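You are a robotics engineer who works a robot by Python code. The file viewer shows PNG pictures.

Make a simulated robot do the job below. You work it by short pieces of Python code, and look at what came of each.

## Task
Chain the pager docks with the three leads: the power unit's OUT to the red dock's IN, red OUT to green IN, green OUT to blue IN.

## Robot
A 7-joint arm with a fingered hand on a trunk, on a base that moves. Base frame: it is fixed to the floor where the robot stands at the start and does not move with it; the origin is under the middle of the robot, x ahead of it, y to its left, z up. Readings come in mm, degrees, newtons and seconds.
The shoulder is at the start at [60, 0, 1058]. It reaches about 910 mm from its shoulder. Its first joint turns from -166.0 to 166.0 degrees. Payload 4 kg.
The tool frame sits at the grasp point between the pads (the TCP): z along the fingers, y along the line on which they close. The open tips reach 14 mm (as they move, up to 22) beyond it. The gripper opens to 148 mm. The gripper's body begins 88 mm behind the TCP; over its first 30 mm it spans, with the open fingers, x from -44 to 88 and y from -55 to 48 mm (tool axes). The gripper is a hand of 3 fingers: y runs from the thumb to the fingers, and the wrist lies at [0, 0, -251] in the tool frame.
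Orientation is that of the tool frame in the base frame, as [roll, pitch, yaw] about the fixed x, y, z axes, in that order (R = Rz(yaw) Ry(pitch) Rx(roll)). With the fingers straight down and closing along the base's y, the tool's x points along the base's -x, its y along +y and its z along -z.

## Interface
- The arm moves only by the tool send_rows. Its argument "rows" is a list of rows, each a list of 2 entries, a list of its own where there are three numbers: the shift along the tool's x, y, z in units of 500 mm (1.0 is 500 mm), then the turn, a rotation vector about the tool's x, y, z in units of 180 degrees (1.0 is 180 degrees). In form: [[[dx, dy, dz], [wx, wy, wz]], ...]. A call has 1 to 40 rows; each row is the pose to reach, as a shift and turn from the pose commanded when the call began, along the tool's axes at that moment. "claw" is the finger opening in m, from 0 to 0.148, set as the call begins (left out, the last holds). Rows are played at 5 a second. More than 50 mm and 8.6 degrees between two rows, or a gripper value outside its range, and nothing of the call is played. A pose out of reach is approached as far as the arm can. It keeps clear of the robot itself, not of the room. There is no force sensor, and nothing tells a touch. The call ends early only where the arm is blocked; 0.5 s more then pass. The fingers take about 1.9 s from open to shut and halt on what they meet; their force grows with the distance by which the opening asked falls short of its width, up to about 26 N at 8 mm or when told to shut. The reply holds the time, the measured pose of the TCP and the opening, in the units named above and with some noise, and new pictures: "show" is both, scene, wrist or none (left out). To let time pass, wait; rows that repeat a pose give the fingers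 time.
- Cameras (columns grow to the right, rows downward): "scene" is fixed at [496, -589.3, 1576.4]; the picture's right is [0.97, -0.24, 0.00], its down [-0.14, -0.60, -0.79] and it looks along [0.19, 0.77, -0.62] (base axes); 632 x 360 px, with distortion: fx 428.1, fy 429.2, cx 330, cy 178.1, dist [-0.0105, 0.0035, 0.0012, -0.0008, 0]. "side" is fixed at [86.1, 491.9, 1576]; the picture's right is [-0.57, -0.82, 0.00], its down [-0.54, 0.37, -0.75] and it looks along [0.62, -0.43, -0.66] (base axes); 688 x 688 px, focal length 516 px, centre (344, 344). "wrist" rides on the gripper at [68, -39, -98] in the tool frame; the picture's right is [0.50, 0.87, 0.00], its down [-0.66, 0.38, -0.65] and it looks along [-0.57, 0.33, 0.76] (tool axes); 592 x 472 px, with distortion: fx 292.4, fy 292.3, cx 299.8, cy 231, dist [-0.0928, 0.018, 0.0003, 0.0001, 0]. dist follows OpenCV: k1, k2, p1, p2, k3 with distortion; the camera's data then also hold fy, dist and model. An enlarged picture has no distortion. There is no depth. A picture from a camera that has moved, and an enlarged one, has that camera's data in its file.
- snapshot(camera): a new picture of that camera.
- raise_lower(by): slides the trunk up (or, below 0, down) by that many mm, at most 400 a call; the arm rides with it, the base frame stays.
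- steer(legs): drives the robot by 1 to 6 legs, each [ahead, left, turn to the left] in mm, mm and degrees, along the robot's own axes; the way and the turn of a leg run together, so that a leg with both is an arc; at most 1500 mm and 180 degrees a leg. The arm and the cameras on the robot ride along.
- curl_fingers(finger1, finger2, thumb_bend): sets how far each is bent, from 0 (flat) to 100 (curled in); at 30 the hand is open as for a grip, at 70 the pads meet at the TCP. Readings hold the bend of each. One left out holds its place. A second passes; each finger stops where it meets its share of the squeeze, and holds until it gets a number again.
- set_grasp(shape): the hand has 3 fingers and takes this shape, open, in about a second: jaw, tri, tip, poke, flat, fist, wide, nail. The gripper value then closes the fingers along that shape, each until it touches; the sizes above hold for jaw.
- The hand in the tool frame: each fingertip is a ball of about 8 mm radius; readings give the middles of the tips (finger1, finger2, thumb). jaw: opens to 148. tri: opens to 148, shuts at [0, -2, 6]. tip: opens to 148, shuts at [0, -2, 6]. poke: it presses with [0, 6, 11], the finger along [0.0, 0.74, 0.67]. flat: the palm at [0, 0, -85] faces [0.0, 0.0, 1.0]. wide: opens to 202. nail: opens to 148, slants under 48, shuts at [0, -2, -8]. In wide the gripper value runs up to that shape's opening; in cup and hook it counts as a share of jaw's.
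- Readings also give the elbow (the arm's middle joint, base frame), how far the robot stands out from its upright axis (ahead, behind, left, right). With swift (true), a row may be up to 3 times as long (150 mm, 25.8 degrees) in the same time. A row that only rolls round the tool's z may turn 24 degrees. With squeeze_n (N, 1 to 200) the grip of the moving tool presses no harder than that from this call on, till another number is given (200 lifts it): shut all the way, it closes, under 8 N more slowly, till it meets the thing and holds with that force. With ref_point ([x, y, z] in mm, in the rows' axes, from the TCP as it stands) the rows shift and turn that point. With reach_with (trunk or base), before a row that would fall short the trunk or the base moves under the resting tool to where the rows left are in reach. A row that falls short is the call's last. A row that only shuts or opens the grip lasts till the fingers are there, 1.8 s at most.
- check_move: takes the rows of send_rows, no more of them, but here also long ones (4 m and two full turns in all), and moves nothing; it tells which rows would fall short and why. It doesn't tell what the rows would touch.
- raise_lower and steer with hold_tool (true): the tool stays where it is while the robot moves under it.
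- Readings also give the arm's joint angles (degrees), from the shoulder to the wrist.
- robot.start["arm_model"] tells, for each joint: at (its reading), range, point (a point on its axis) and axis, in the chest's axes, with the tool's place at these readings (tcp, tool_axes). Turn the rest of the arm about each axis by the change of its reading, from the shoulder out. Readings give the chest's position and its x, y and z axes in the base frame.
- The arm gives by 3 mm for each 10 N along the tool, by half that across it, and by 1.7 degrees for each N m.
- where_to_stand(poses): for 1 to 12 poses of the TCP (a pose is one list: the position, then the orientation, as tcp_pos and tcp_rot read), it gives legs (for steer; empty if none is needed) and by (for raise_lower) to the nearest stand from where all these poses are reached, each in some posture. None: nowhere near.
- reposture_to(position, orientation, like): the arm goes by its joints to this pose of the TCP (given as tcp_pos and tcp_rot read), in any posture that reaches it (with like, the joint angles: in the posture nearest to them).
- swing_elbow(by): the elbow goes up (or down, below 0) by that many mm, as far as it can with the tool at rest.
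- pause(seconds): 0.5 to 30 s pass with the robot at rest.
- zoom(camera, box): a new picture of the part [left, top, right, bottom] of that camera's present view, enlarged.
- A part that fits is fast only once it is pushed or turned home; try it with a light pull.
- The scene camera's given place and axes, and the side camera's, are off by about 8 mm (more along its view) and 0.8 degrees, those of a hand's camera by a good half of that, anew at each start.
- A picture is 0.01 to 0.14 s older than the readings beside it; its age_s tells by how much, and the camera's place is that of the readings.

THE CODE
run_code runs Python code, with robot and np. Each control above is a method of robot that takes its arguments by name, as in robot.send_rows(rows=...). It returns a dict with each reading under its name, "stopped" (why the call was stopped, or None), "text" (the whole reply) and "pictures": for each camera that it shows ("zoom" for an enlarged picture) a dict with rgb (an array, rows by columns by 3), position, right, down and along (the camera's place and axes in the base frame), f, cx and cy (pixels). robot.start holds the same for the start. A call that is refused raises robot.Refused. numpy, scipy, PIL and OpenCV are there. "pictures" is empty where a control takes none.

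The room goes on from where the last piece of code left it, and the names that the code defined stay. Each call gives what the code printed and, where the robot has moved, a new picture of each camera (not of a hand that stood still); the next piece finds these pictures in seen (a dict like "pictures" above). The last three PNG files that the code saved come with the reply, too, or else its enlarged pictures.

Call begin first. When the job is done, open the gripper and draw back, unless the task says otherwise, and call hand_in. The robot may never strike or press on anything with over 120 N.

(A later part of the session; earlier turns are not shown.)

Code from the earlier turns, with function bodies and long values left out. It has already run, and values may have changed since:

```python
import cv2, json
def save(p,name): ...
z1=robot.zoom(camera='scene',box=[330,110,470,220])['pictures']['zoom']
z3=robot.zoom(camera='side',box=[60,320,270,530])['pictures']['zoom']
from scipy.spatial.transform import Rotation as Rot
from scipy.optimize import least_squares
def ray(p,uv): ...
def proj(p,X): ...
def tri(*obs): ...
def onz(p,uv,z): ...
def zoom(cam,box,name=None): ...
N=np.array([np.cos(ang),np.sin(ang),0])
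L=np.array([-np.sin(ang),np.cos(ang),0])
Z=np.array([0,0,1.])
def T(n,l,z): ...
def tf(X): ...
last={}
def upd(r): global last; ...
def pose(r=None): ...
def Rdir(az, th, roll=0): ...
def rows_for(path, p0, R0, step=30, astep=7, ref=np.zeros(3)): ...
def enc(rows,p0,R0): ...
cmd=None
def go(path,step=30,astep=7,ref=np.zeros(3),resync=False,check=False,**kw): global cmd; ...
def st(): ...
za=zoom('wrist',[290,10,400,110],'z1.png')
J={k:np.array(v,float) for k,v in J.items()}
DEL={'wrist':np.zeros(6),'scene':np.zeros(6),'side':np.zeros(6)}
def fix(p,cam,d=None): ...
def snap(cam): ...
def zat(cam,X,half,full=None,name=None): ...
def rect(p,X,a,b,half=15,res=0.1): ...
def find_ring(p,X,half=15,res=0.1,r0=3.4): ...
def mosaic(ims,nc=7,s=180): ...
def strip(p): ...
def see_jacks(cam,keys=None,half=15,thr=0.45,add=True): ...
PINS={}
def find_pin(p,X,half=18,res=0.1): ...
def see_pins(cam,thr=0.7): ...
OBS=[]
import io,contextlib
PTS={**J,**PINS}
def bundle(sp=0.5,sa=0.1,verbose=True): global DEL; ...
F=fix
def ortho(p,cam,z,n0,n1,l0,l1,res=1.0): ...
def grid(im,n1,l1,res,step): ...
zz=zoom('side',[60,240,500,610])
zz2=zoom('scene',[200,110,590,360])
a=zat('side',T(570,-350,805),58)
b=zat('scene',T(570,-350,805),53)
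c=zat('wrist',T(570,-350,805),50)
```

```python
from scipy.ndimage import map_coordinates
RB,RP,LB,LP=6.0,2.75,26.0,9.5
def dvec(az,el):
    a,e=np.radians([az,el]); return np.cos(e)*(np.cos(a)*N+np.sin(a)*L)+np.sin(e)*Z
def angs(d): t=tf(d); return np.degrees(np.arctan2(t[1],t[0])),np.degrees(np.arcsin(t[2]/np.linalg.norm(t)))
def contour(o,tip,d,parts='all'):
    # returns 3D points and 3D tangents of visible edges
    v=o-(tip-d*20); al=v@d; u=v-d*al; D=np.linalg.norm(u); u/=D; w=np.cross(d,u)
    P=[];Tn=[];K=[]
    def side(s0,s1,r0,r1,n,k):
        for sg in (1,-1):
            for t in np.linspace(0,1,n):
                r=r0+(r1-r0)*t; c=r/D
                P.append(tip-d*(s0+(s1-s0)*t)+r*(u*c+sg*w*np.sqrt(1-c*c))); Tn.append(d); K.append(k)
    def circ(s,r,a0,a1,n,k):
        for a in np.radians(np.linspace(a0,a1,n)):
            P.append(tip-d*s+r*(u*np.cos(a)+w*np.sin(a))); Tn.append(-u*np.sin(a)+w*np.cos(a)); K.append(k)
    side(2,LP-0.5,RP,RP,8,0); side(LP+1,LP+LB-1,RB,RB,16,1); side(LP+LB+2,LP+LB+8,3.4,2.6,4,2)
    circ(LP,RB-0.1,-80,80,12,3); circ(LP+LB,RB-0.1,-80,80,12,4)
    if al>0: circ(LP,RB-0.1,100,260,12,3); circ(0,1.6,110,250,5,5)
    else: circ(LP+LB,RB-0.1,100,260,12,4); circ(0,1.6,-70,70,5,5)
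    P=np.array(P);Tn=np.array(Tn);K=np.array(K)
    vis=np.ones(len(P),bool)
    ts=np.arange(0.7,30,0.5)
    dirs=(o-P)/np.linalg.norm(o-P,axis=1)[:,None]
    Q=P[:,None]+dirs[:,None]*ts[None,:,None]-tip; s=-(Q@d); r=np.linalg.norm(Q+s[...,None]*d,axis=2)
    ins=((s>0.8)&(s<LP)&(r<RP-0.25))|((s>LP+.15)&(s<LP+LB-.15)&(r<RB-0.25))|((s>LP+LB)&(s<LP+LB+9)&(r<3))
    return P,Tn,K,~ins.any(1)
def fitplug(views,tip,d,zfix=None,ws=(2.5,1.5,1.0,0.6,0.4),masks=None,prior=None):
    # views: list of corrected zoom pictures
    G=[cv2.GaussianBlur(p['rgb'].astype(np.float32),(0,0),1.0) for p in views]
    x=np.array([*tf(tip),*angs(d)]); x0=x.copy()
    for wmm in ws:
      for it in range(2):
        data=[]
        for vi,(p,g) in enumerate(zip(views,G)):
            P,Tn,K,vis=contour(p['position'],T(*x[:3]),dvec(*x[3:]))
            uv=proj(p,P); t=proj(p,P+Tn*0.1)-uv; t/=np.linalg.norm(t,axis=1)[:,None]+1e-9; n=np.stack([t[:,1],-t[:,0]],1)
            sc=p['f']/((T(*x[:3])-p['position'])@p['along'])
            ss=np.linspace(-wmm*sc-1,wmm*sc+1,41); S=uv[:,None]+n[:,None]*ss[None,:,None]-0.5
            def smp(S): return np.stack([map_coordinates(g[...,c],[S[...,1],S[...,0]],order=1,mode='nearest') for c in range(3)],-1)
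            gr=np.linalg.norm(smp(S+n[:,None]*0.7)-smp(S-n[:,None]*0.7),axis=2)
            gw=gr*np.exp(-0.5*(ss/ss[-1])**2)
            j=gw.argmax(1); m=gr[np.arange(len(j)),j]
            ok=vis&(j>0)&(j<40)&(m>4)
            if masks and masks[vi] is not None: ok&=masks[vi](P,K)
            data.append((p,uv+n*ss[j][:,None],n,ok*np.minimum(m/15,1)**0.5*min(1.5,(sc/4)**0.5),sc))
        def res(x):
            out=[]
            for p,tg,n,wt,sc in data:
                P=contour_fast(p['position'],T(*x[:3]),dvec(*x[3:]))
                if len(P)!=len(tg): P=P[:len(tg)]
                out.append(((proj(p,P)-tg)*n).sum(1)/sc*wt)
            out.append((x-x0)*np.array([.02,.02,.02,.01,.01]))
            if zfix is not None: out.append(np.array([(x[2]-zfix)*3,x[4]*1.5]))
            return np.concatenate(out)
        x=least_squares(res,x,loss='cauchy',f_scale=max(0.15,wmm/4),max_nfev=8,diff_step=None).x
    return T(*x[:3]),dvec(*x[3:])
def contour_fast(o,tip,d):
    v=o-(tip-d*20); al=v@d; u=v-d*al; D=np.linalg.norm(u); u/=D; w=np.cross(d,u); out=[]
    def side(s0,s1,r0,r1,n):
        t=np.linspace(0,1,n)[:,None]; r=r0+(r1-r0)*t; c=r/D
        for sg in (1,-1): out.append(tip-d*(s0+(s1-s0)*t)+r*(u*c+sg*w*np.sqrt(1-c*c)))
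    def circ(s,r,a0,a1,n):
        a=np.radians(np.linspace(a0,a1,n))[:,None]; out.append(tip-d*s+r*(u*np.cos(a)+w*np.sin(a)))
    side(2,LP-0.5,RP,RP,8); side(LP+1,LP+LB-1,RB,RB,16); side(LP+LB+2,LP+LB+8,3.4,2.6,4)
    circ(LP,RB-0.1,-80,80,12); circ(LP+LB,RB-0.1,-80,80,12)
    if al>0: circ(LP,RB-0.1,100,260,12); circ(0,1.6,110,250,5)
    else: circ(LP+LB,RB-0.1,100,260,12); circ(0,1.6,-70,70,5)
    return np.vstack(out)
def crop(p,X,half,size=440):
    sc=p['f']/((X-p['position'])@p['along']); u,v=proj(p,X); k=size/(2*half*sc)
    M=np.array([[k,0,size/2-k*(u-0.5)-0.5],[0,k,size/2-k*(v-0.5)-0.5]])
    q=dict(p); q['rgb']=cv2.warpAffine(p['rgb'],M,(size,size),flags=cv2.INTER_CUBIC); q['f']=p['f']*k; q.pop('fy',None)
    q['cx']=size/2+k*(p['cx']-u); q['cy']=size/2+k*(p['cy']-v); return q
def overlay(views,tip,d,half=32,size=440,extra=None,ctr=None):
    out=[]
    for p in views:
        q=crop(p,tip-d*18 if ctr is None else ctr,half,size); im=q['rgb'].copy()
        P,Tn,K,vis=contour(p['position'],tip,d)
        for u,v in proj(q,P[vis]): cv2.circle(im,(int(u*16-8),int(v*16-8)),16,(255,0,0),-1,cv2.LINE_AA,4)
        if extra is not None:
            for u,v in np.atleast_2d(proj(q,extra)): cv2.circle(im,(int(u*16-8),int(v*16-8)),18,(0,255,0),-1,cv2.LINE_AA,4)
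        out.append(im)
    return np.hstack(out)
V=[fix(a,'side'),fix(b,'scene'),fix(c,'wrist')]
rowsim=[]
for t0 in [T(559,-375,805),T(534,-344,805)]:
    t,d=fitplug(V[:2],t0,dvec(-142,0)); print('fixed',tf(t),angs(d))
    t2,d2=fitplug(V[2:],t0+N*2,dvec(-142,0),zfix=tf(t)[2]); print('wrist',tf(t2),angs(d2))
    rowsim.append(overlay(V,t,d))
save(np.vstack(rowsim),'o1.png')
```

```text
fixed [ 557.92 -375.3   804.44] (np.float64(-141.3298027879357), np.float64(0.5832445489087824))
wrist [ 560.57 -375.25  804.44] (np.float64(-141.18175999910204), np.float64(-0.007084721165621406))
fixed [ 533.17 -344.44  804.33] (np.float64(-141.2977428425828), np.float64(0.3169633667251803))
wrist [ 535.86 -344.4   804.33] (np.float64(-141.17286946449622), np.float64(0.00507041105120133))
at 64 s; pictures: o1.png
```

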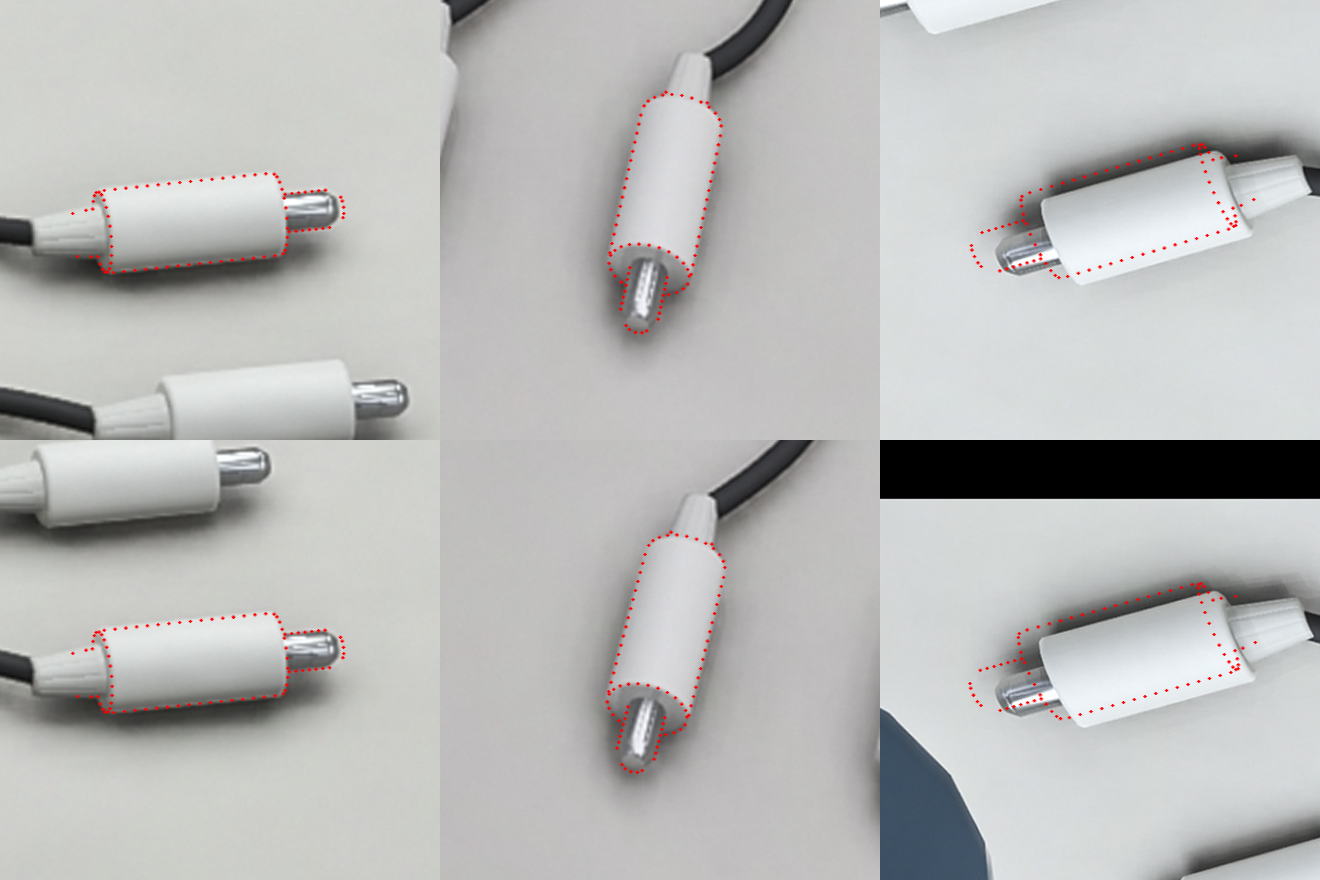

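```python
LP=9.1
def setf(f1=None,f2=None,th=None):
    kw={k:v for k,v in dict(finger1=f1,finger2=f2,thumb_bend=th).items() if v is not None}
    r=upd(robot.curl_fingers(**kw)); print('bend',r['bend'],'tips',r['fingertips']); return r
setf(th=100); setf(th=100); setf(61,61); setf(61,61)
TH=20
PIN=np.array([0,8.2,6.0])   # pinch point in the tool frame
C2=(T(558.5,-375.3,804.5),dvec(-141.3,0))
def grasp_pose(tip,d,back=27,up=0,th=None):
    az=angs(d)[0]; R=Rdir(az,TH if th is None else th); return tip-d*back+Z*up,R
p,R=grasp_pose(*C2,up=60)
path=[(T(600,-300,960),Rdir(-70,15)),(p,R)]
print(go(path,ref=PIN,check=True))
r=go(path,ref=PIN); upd(robot.pause(seconds=0.5)); st()
def tips():
    p,R=pose(); return p+np.array(last['fingertips'])@R.T
def views(X,cams=('side','scene','wrist'),hw=110):
    out=[]
    for cam in cams:
        z=zat(cam,X,{'wrist':hw,'scene':53,'side':58}[cam])
        if z is not None: out.append(fix(z,cam))
    return out
def ballpts(o,c,r=8,n=24):
    v=(c-o)/np.linalg.norm(c-o); a=np.cross(v,Z); a/=np.linalg.norm(a); b=np.cross(v,a); t=np.linspace(0,2*np.pi,n,endpoint=False)[:,None]
    return c+r*(a*np.cos(t)+b*np.sin(t))
X=tips()[:2].mean(0); V=views(X,hw=140)
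save(np.hstack([overlay([v],*C2,half=50,ctr=X,extra=np.vstack([ballpts(v['position'],c) for c in tips()])) for v in V]),'o1.png')
```

```text
bend [30.0, 30.0, 81.0] tips [[71.1, 41.0, 5.8], [-71.1, 40.8, 5.4], [-0.1, 4.2, -6.9]]
bend [30.0, 30.0, 100.0] tips [[71.1, 41.0, 5.8], [-71.1, 40.8, 5.4], [-0.4, 28.2, -40.0]]
bend [59.0, 59.0, 100.0] tips [[24.4, 13.7, 6.5], [-23.6, 14.0, 6.8], [0.5, 27.2, -43.2]]
bend [61.0, 61.0, 100.0] tips [[22.4, 13.5, 6.3], [-21.5, 12.6, 6.1], [-0.1, 28.0, -39.2]]
every row is in reach
fingertips at the last pose, as now bent (base frame): [[691.0, -106.0, 866.0], [653.0, -85.0, 866.0], [673.0, -95.0, 914.0]]
tcp(n,l,z) [ 587.35 -351.16  867.  ] err [ 0.16  1.16 -0.33] [-0.27  0.17 -0.  ] q [1.3, 31.4, -15.5, 110.1, -10.8, 51.8, 133.0] trunk [-493.0, 97.0]
at 74 s; pictures: scene, wrist, side, o1.png
```

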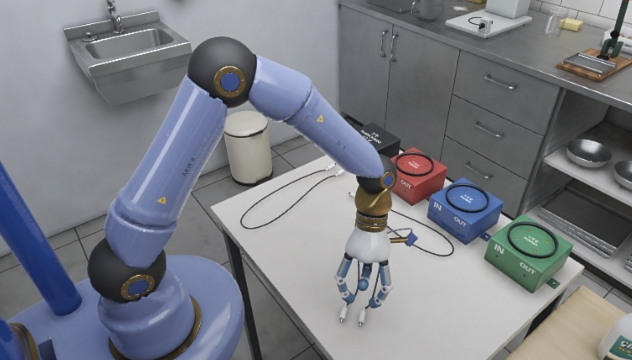

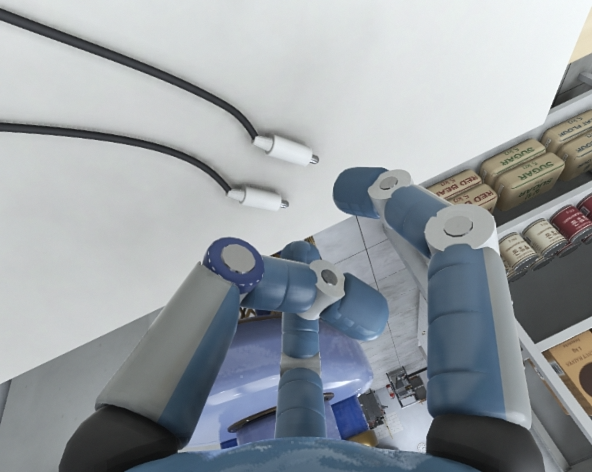

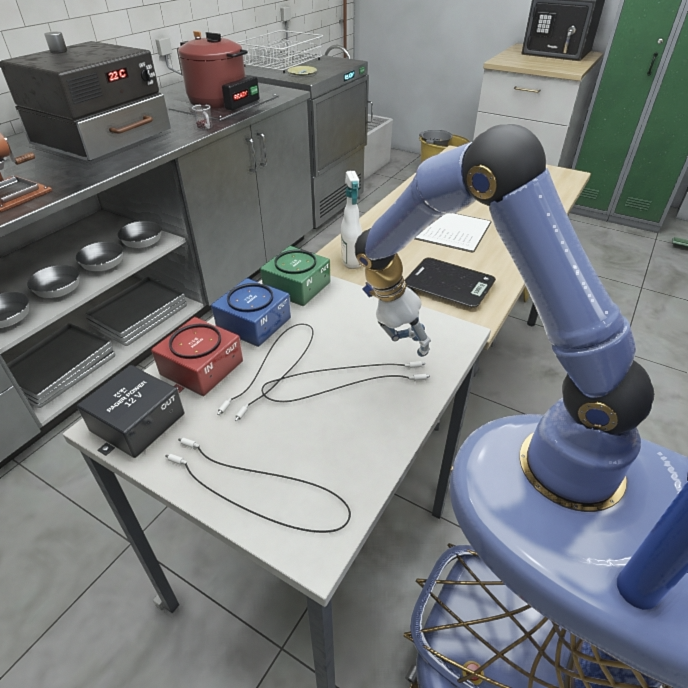

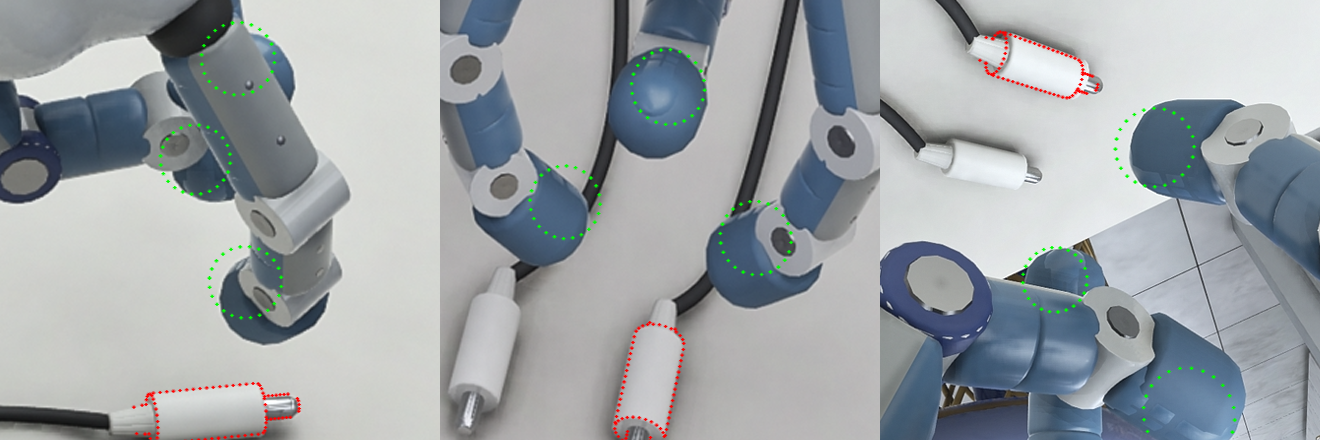

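```python
Q=[crop(v,X,50,440) for v in V]
p,R=pose()
def tool(X): p,R=pose(); return (np.array(X)-p)@R
print(last['fingertips'])
for nm,o in [('f1',[(Q[0],(207,168)),(Q[1],(310,266)),(Q[2],(298,150))]),('f2',[(Q[0],(265,300)),(Q[1],(108,224)),(Q[2],(183,287))]),
 ('f1 dip disc',[(Q[0],(176,145)),(Q[1],(343,241))]),('f2 dip disc',[(Q[0],(264,299)),(Q[1],(64,186))]),('f2 pip disc',[(Q[0],(263,223)),(Q[1],(27,69))]),('thumb',[(Q[0],(252,68)),(Q[1],(214,112)),(Q[2],(315,385))])]:
    Y,e=tri(*o); print(nm,tool(Y),e)
t,d=fitplug(V[2:],*C2,zfix=804.4); print(tf(t),angs(d))
save(np.hstack([crop(v,X,42,660)['rgb'] for v in V[:2]]),'o1.png')
save(crop(V[2],X,42,700)['rgb'],'o2.png')
```

```text
[[22.3, 11.5, 6.3], [-21.5, 12.6, 6.1], [0.3, 28.3, -38.1]]
f1 [22.48 15.68 10.03] [2.4, 0.9, 2.1]
f2 [-24.96  16.31   9.55] [1.1, 0.8, 1.1]
f1 dip disc [28.77  8.81  6.74] [0.7, 0.7]
f2 dip disc [-34.54  15.85   1.71] [1.3, 1.3]
f2 pip disc [-44.7   21.43 -29.93] [1.3, 1.3]
thumb [ -0.06  30.65 -32.68] [1.3, 1.9, 1.4]
[ 557.25 -376.8   804.41] (np.float64(-141.33172734941664), np.float64(0.05336614013224093))
at 74 s; pictures: o1.png, o2.png
```

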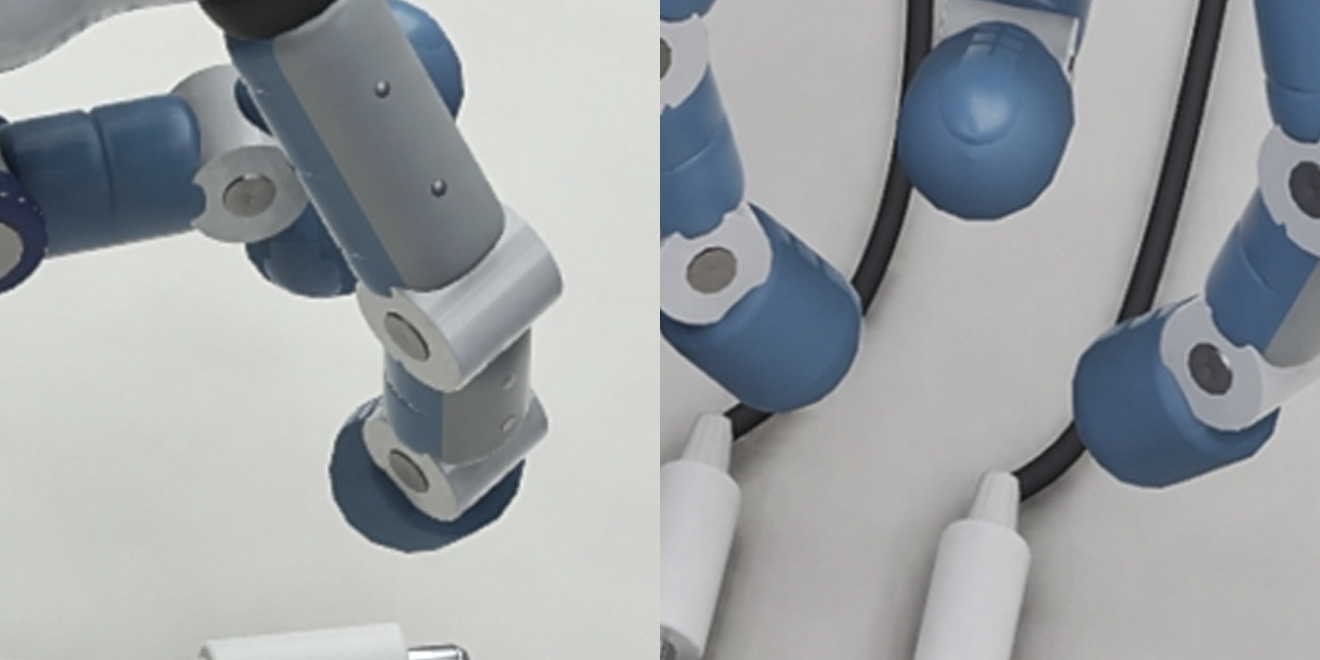

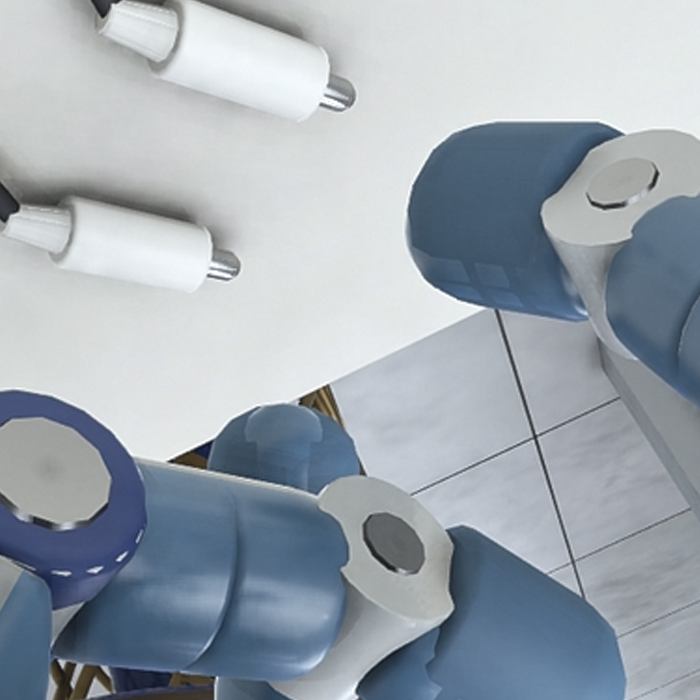

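```python
setf(63,63)
def pinch(): p,R=pose(); return p+R@PIN
def nudge(dv=(0,0,0),dR=None,ref=None,step=3,astep=3,**kw):
    ref=PIN if ref is None else ref
    R=cmd[1] if dR is None else dR@cmd[1]
    return go([(cmd[0]+cmd[1]@ref+np.array(dv,float),R)],ref=ref,step=step,astep=astep,**kw)
C2=(t,d)
p,R=grasp_pose(*C2,back=26,up=14)
r=go([(p,R)],ref=PIN,step=12); st()
V=views(pinch(),hw=120); t,d=fitplug(V[2:],*C2,zfix=804.4); print('plug in tool',tool(t),tool(t-d*26),tf(t))
for i in range(7):
    nudge(-Z*1.5); print(round((cmd[0]+cmd[1]@PIN)[2],1),tf(pinch()),last['tcp_rot'],last['fingertips'][:2],last['bend'])
V=views(pinch(),hw=120)
save(np.hstack([overlay([v],t,d,half=40,ctr=pinch(),extra=np.vstack([ballpts(v['position'],c) for c in tips()[:2]])) for v in V]),'o1.png')
```

```text
bend [63.0, 63.0, 100.0] tips [[18.7, 10.7, 5.5], [-18.8, 11.2, 5.9], [0.3, 28.3, -38.1]]
tcp(n,l,z) [ 583.12 -355.73  822.  ] err [-2.05 -1.28  0.78] [-0.19  0.23  0.03] q [1.8, 37.0, -15.5, 111.2, -10.2, 45.2, 133.5] trunk [-493.0, 97.0]
plug in tool [-0.14 23.01 27.26] [-0.05 -1.38 18.24] [ 558.82 -375.03  804.42]
off by 3.0 0.3 t: 76.5
tcp_pos: [675.9, -86.8, 819.6]
tcp_rot: [159.7, 0.0, -27.3]
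finger_gap: 35.8
shape: fingers
bend: [63.0, 63.0, 100.0]
fingertips: [[18.7, 10.7, 5.5], [-18.8, 11.2, 5.9], [0.3, 28.3, -38.1]]
joint angles: [1.8, 37.2, -15.5, 111.2, -10.1, 45.0, 133.5]
elbow: [503.8, -1.7, 1303.4]
joints allow a turn about the tool's z of: [100.0, -350.0]
trunk travel left (down, up): [-493.0, 97.0]
robot x, 
816.9 [ 574.53 -360.32  816.82] [159.7, 0.0, -27.3] [[18.7, 10.7, 5.5], [-18.8, 11.2, 5.9]] [63.0, 63.0, 100.0]
815.4 [ 575.94 -360.61  816.42] [159.7, 0.0, -27.3] [[18.7, 10.7, 5.5], [-18.8, 11.2, 5.9]] [63.0, 63.0, 99.0]
813.9 [ 575.79 -360.44  814.22] [159.7, 0.0, -27.3] [[18.7, 10.7, 5.5], [-18.8, 11.2, 5.9]] [63.0, 63.0, 100.0]
off by 3.3 0.3 t: 78.1
tcp_pos: [676.3, -87.6, 816.4]
tcp_rot: [159.7, 0.0, -27.3]
finger_gap: 35.9
shape: fingers
bend: [63.0, 63.0, 100.0]
fingertips: [[18.7, 10.7, 5.5], [-18.8, 11.2, 5.9], [0.3, 28.3, -38.1]]
joint angles: [1.9, 37.8, -15.5, 111.2, -10.1, 44.4, 133.5]
elbow: [505.3, -1.4, 1301.5]
joints allow a turn about the tool's z of: [100.0, -350.0]
trunk travel left (down, up): [-493.0, 97.0]
robot x, 
812.4 [ 574.57 -361.21  813.62] [159.7, 0.0, -27.3] [[18.7, 10.7, 5.5], [-18.8, 11.2, 5.9]] [63.0, 63.0, 100.0]
810.9 [ 575.46 -360.95  811.42] [159.7, 0.0, -27.3] [[18.7, 10.7, 5.5], [-18.8, 11.2, 5.9]] [63.0, 63.0, 99.0]
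809.4 [ 576.15 -361.37  809.92] [159.7, 0.0, -27.3] [[18.7, 10.7, 5.5], [-18.8, 11.2, 5.9]] [63.0, 63.0, 99.0]
807.9 [ 576.95 -360.3   809.32] [159.7, 0.0, -27.3] [[18.1, 11.3, 5.9], [-18.8, 11.2, 5.9]] [63.0, 63.0, 100.0]
at 80 s; pictures: scene, wrist, side, o1.png
```

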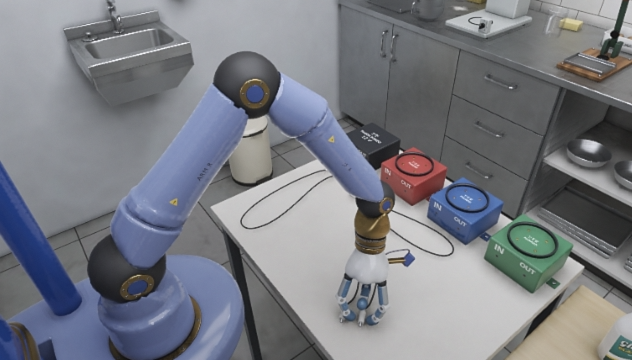

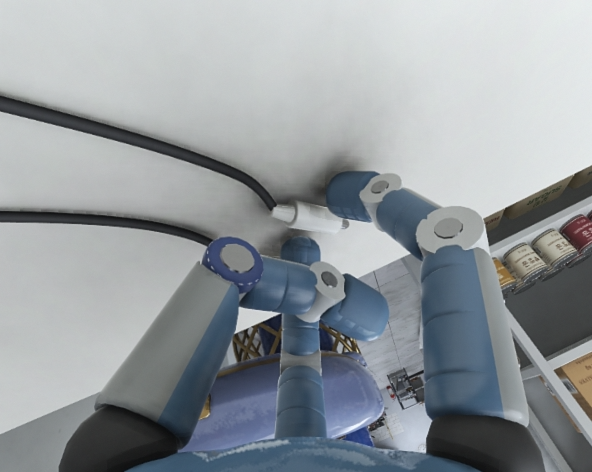

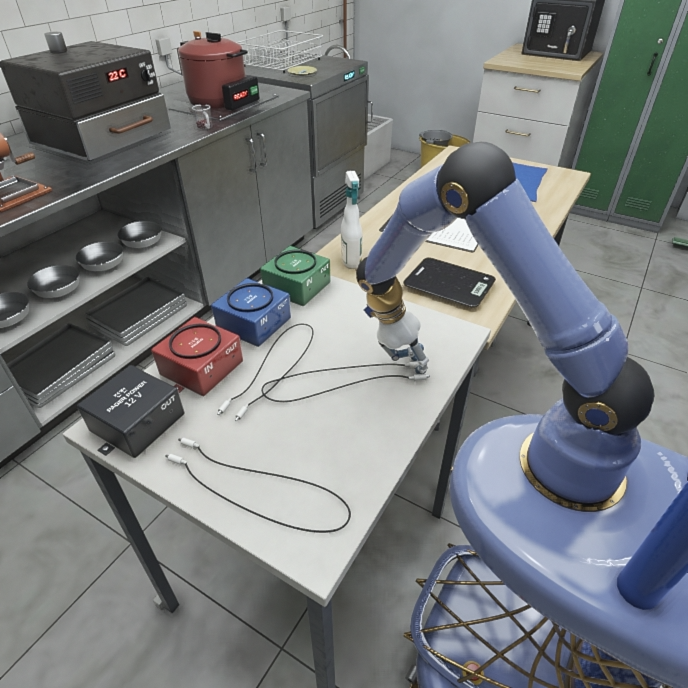

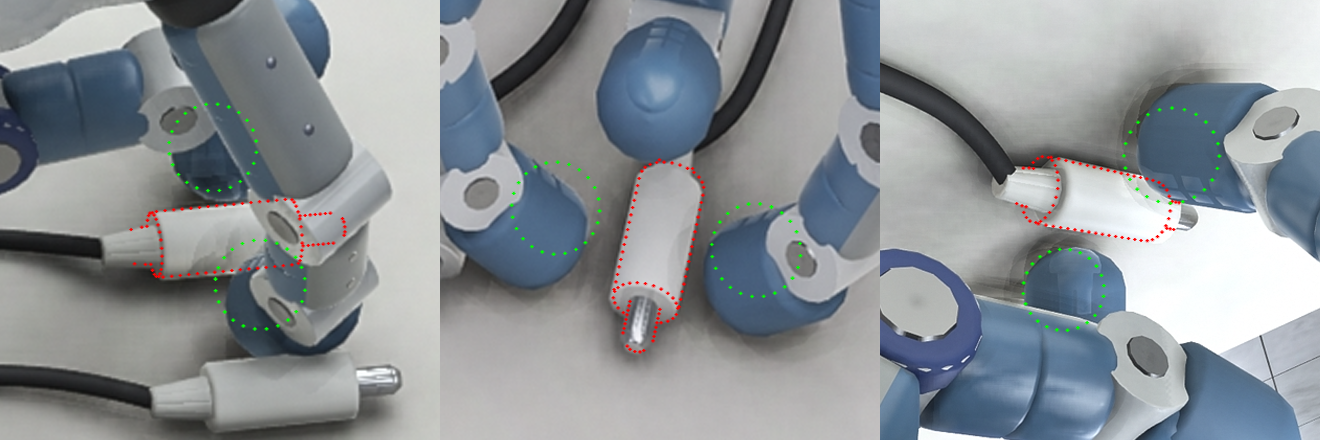

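```python
for i in range(3):
    with contextlib.redirect_stdout(io.StringIO()): nudge(-Z*1.2)
    z=views(pinch(),cams=['wrist'],hw=120); tt,dd=fitplug(z,t,d,zfix=None,ws=(1.5,1,0.6,0.4))
    print(round((cmd[0]+cmd[1]@PIN)[2],1),tf(pinch()),last['tcp_rot'],last['fingertips'][:2],last['bend'],last['joint angles'],last['stopped'],tool(tt-dd*26))
V=views(pinch(),hw=120)
save(np.hstack([overlay([v],t,d,half=40,ctr=pinch(),extra=np.vstack([ballpts(v['position'],c) for c in tips()[:2]])) for v in V]),'o1.png')
```

```text
806.7 [ 576.14 -361.14  809.72] [159.7, 0.0, -27.3] [[17.9, 9.6, 7.6], [-16.8, 9.9, 6.9]] [63.0, 64.0, 100.0] [1.8, 38.4, -15.5, 110.9, -10.0, 44.2, 133.7] None [3.13 2.31 7.4 ]
805.5 [ 575.78 -361.21  809.63] [159.6, 0.0, -27.3] [[17.9, 10.2, 6.5], [-16.6, 9.6, 5.9]] [63.0, 64.0, 100.0] [1.8, 38.4, -15.5, 110.9, -10.0, 44.3, 133.6] None [3.28 2.07 7.2 ]
804.3 [ 576.29 -360.56  809.23] [159.6, -0.1, -27.3] [[17.7, 10.8, 5.5], [-16.9, 10.9, 5.5]] [63.0, 63.0, 100.0] [1.7, 38.5, -15.5, 110.8, -10.0, 44.2, 133.7] None [ 5.88 -0.45  1.03]
at 81 s; pictures: scene, wrist, side, o1.png
```

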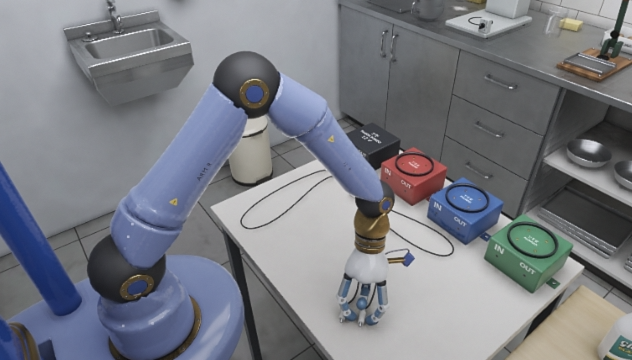

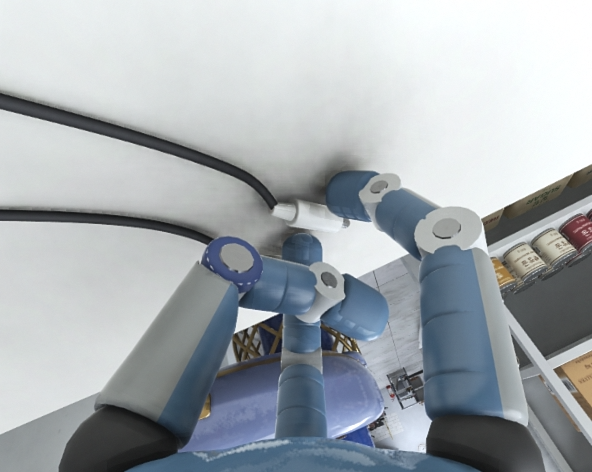

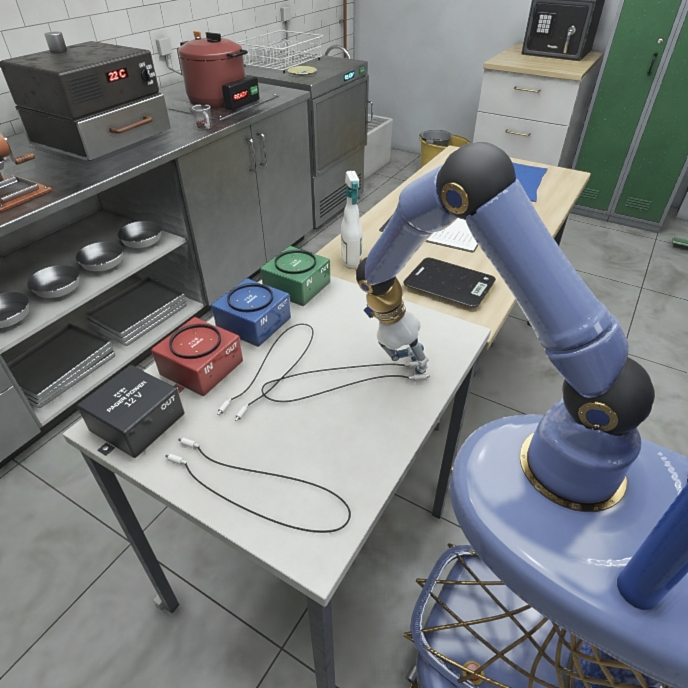

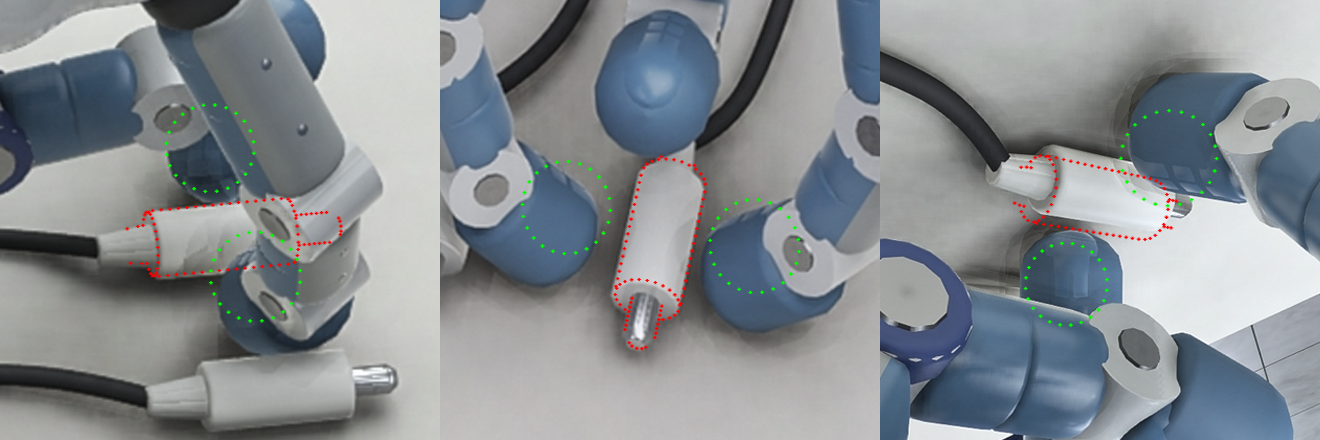

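```python
cmd=(cmd[0]+T(-1.8,-0.5,0.2),cmd[1])
def go(path,step=30,astep=7,ref=np.zeros(3),resync=False,check=False,free=True,**kw):
    global cmd
    if cmd is None or resync: cmd=pose()
    rows=rows_for(path,cmd[0],cmd[1],step,astep,np.array(ref,float))
    if check:
        return robot.check_move(rows=enc(rows[::max(1,len(rows)//20)]+rows[-1:],*cmd))['text']
    while rows:
        ch,rows=rows[:40],rows[40:]
        r=upd(robot.send_rows(rows=enc(ch,*cmd),**kw))
        cmd=ch[-1]
        p,R=pose()
        e=np.linalg.norm(p-cmd[0]); w=Rot.from_matrix(R@cmd[1].T).as_rotvec(); ea=np.degrees(np.linalg.norm(w))
        if r['stopped'] or e>5 or ea>2:
            print('off by',tf(p-cmd[0]),round(ea,1),r['stopped'])
            if r['stopped']: cmd=None; break
        elif free:
            cmd=(cmd[0]+0.25*(p-cmd[0]),Rot.from_rotvec(0.3*w).as_matrix()@cmd[1])
    return r
nudge(Z*8,free=False); st()
t,d=T(558.3,-375.5,804.4),dvec(-141.3,0)
PIN=np.array([0,9,9.5])
p,R=grasp_pose(t,d,back=28,up=3.3)
go([(p+Z*3,R)],ref=PIN,step=3);go([(p,R)],ref=PIN,step=3,free=False); st()
setf(70,70); print(last['finger_gap'])
V=views(pinch(),hw=120); t,d=fitplug(V,t,d,ws=(1.5,1,0.6,0.4)); im1=overlay(V,t,d,half=36); print(tool(t),d@pose()[1],angs(d))
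nudge(Z*30,step=6); print(last['fingertips'],last['bend'])
V=views(pinch(),hw=120); t,d=fitplug(V,t+Z*30,d); im2=overlay(V,t,d,half=36); print(tool(t),d@pose()[1],angs(d))
save(np.vstack([im1,im2]),'o1.png')
```

```text
tcp(n,l,z) [ 583.82 -354.18  815.7 ] err [0.44 0.78 0.38] [-0.28  0.03  0.03] q [1.7, 37.8, -15.6, 111.1, -9.9, 44.5, 133.5] trunk [-493.0, 97.0]
tcp(n,l,z) [ 589.12 -351.61  813.9 ] err [-0.17 -0.94  0.35] [-0.34  0.11 -0.1 ] q [1.3, 38.7, -15.4, 109.8, -9.5, 45.0, 133.8] trunk [-493.0, 97.0]
bend [66.0, 68.0, 100.0] tips [[12.2, 6.1, 9.6], [-8.7, 3.8, 7.4], [0.3, 28.3, -38.1]]
39.2
[-1.32 32.48 24.16] [-0.08  0.95  0.31] (np.float64(-146.07554689629922), np.float64(2.2734569628428307))
[[4.6, -1.5, 6.1], [-9.4, 3.7, 6.3], [-0.3, 28.7, -41.4]] [71.0, 69.0, 100.0]
[-0.44 32.79 16.1 ] [-0.08  0.97  0.24] (np.float64(-146.01991254256825), np.float64(6.152869947747435))
at 87 s; pictures: scene, wrist, side, o1.png
```

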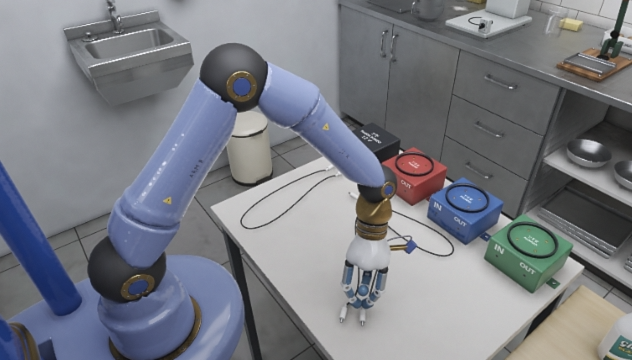

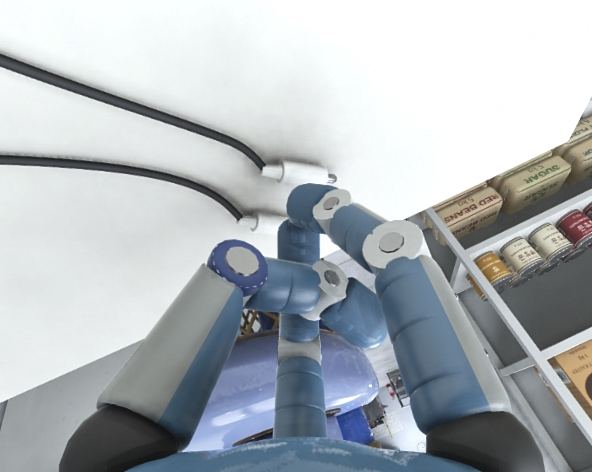

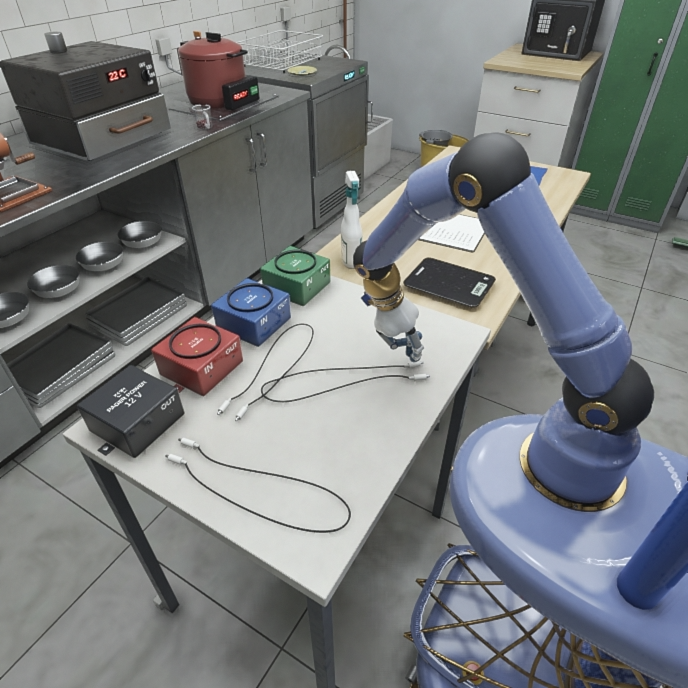

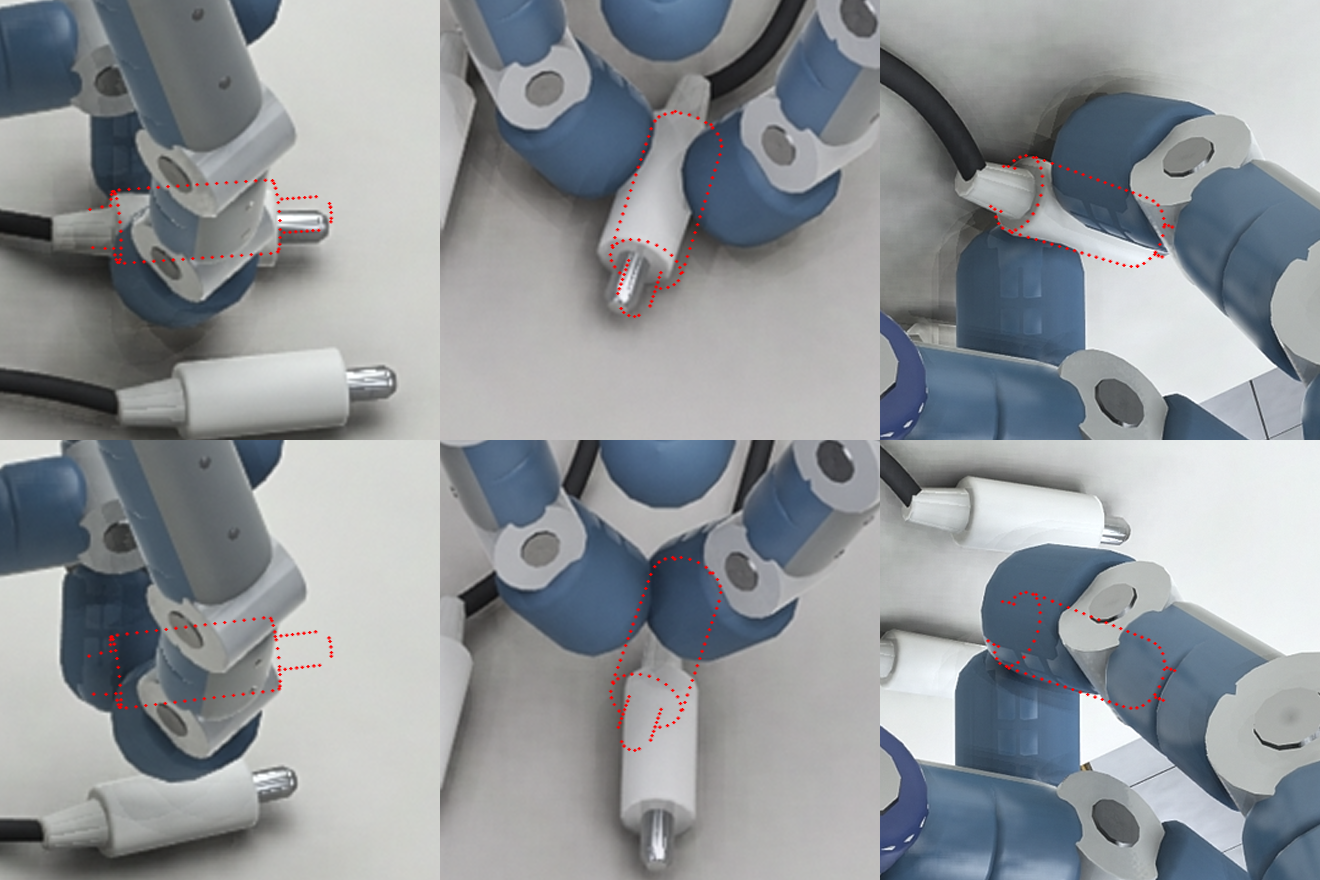

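```python
nudge(Z*70,step=20)
go([(T(620,-200,900),Rdir(-140,0))],ref=PIN)
upd(robot.set_grasp(shape='nail')); 
for c in [0.048,0.036,0.024,0.012,0.0]:
    r=nudge(claw=c); print(c,r['finger_gap'],r['bend'],r['fingertips'])
r=nudge(claw=0.03); print(r['finger_gap'],r['bend'],r['fingertips'])
X=tips().mean(0); V=views(X,hw=140)
save(np.hstack([crop(v,X,45,660)['rgb'] for v in V[:2]]),'o1.png')
q=crop(V[2],X,40,800); im=q['rgb'].copy()
for c in tips():
    for u,v in proj(q,ballpts(q['position'],c)): cv2.circle(im,(int(u),int(v)),1,(0,255,0),-1)
save(im,'o2.png')
```

```text
0.048 48.1 [61.0, 61.0, 49.0] [[27.7, 16.0, -8.1], [-27.6, 16.2, -8.1], [0.8, -32.1, -7.9]]
0.036 37.1 [65.0, 65.0, 54.0] [[21.5, 12.8, -9.3], [-22.0, 12.5, -8.3], [-0.4, -25.8, -9.0]]
0.024 22.5 [70.0, 70.0, 57.0] [[16.1, 9.8, -8.6], [-16.2, 9.3, -8.9], [0.1, -20.1, -8.0]]
0.012 11.8 [72.0, 72.0, 61.0] [[12.6, 7.5, -7.9], [-11.4, 7.3, -7.9], [-0.4, -13.0, -7.2]]
0.0 0.3 [75.0, 75.0, 65.0] [[5.5, 3.5, -8.3], [-5.3, 3.9, -8.0], [0.6, -5.2, -8.6]]
29.1 [67.0, 67.0, 55.0] [[20.2, 10.6, -7.9], [-18.4, 10.8, -7.0], [0.7, -22.6, -8.0]]
at 99 s; pictures: scene, wrist, side, o1.png, o2.png
```

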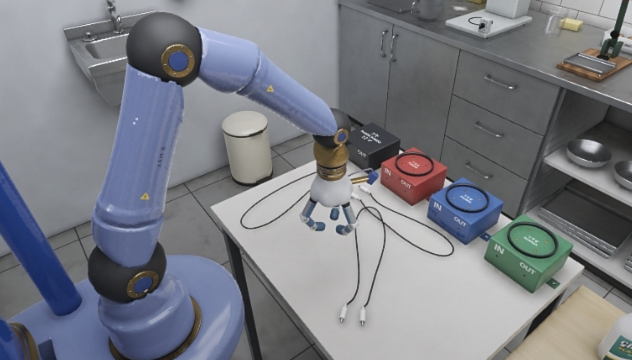

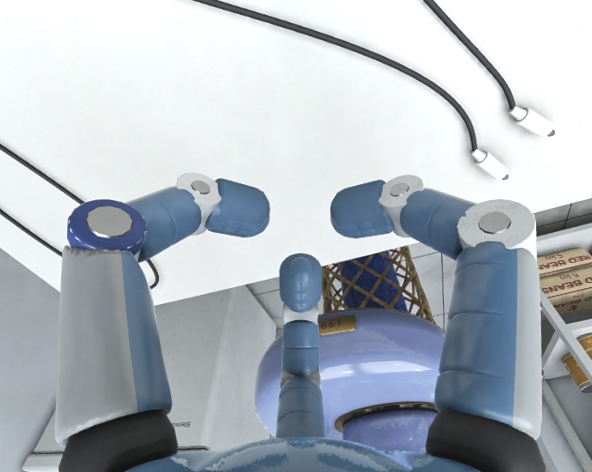

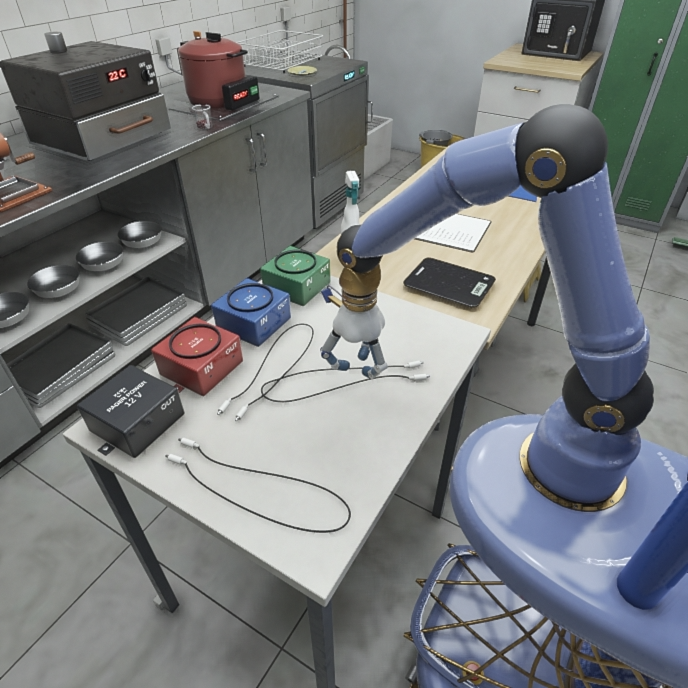

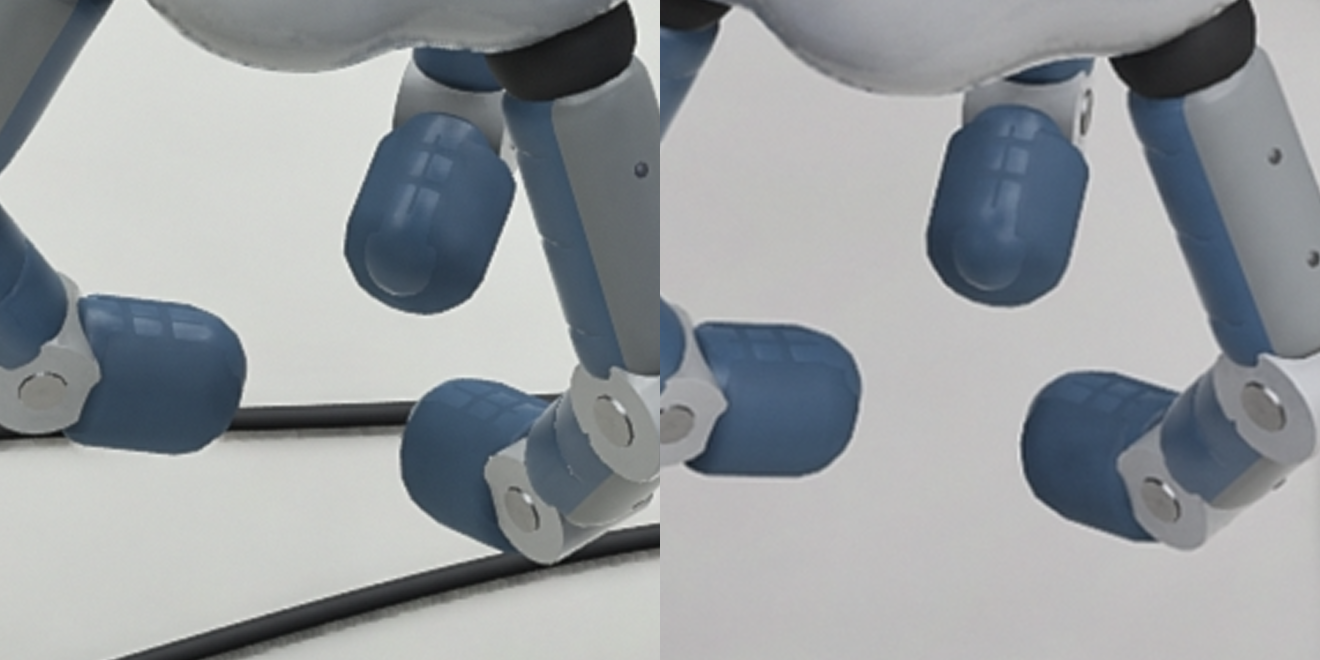

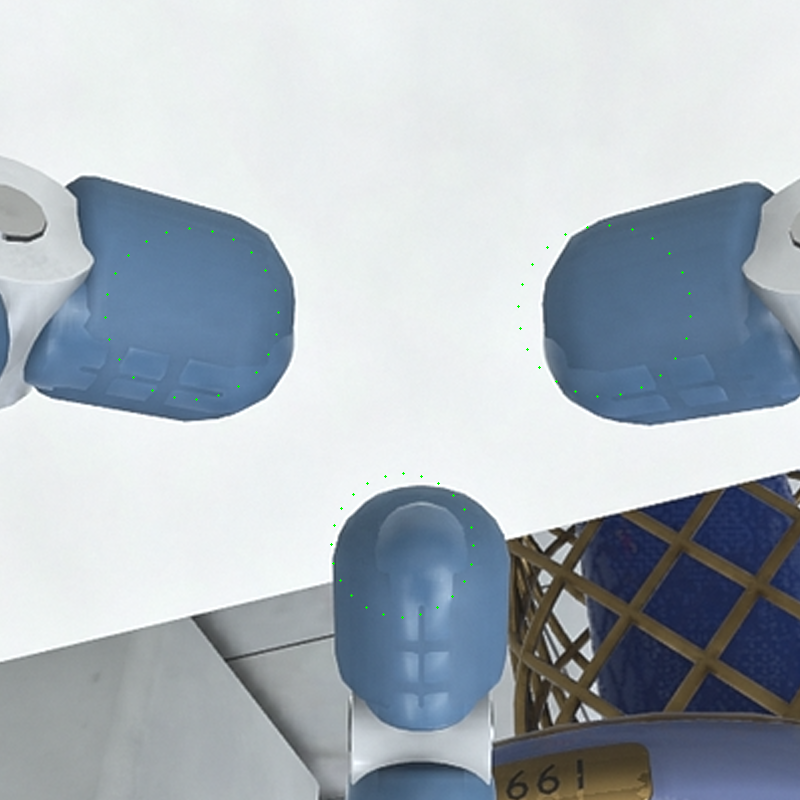

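```python
ZP=804.4
def locate(t,d,cams=('side','scene'),name=None):
    V=views(t-d*18,cams=cams,hw=100)
    best=None
    t,d=fitplug(V,t,d,zfix=ZP,ws=(4,2.5,1.5,1,0.6,0.4))
    print('plug',tf(t),np.round(angs(d),1))
    im=overlay(V,t,d,size=330)
    if name: save(im,name)
    return t,d,im
upd(robot.set_grasp(shape='jaw')); setf(th=100); setf(th=100); setf(63,63); setf(63,63)
t,d,im=locate(T(558,-371,ZP),dvec(-150,0))
p,R=grasp_pose(t,d,back=26,up=40)
go([(p,R)],ref=PIN,step=20,squeeze_n=5); st()
t2,d2,im2=locate(t,d,cams=['wrist'])
save(np.hstack([im,im2]),'o1.png')
```

```text
bend [30.0, 30.0, 80.0] tips [[70.7, 41.1, 6.4], [-70.7, 40.5, 5.6], [0.2, 8.2, -7.9]]
bend [30.0, 30.0, 100.0] tips [[70.7, 41.1, 6.4], [-70.7, 40.5, 5.6], [-0.4, 27.6, -40.3]]
bend [60.0, 59.0, 100.0] tips [[21.6, 13.2, 8.7], [-21.7, 12.7, 8.4], [-0.6, 26.8, -42.7]]
bend [63.0, 63.0, 99.0] tips [[18.4, 10.9, 6.0], [-17.5, 11.1, 6.0], [-0.2, 28.4, -38.6]]
plug [ 563.44 -376.45  804.39] [-132.1    0.3]
tcp(n,l,z) [ 587.99 -347.5   849.8 ] err [-0.53  0.72 -0.22] [-0.04 -0.15  0.05] q [-1.4, 32.1, -16.9, 113.3, -12.3, 45.6, 127.1] trunk [-493.0, 97.0]
plug [ 564.97 -376.45  804.41] [-132.1    0. ]
at 106 s; pictures: scene, wrist, side, o1.png
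```

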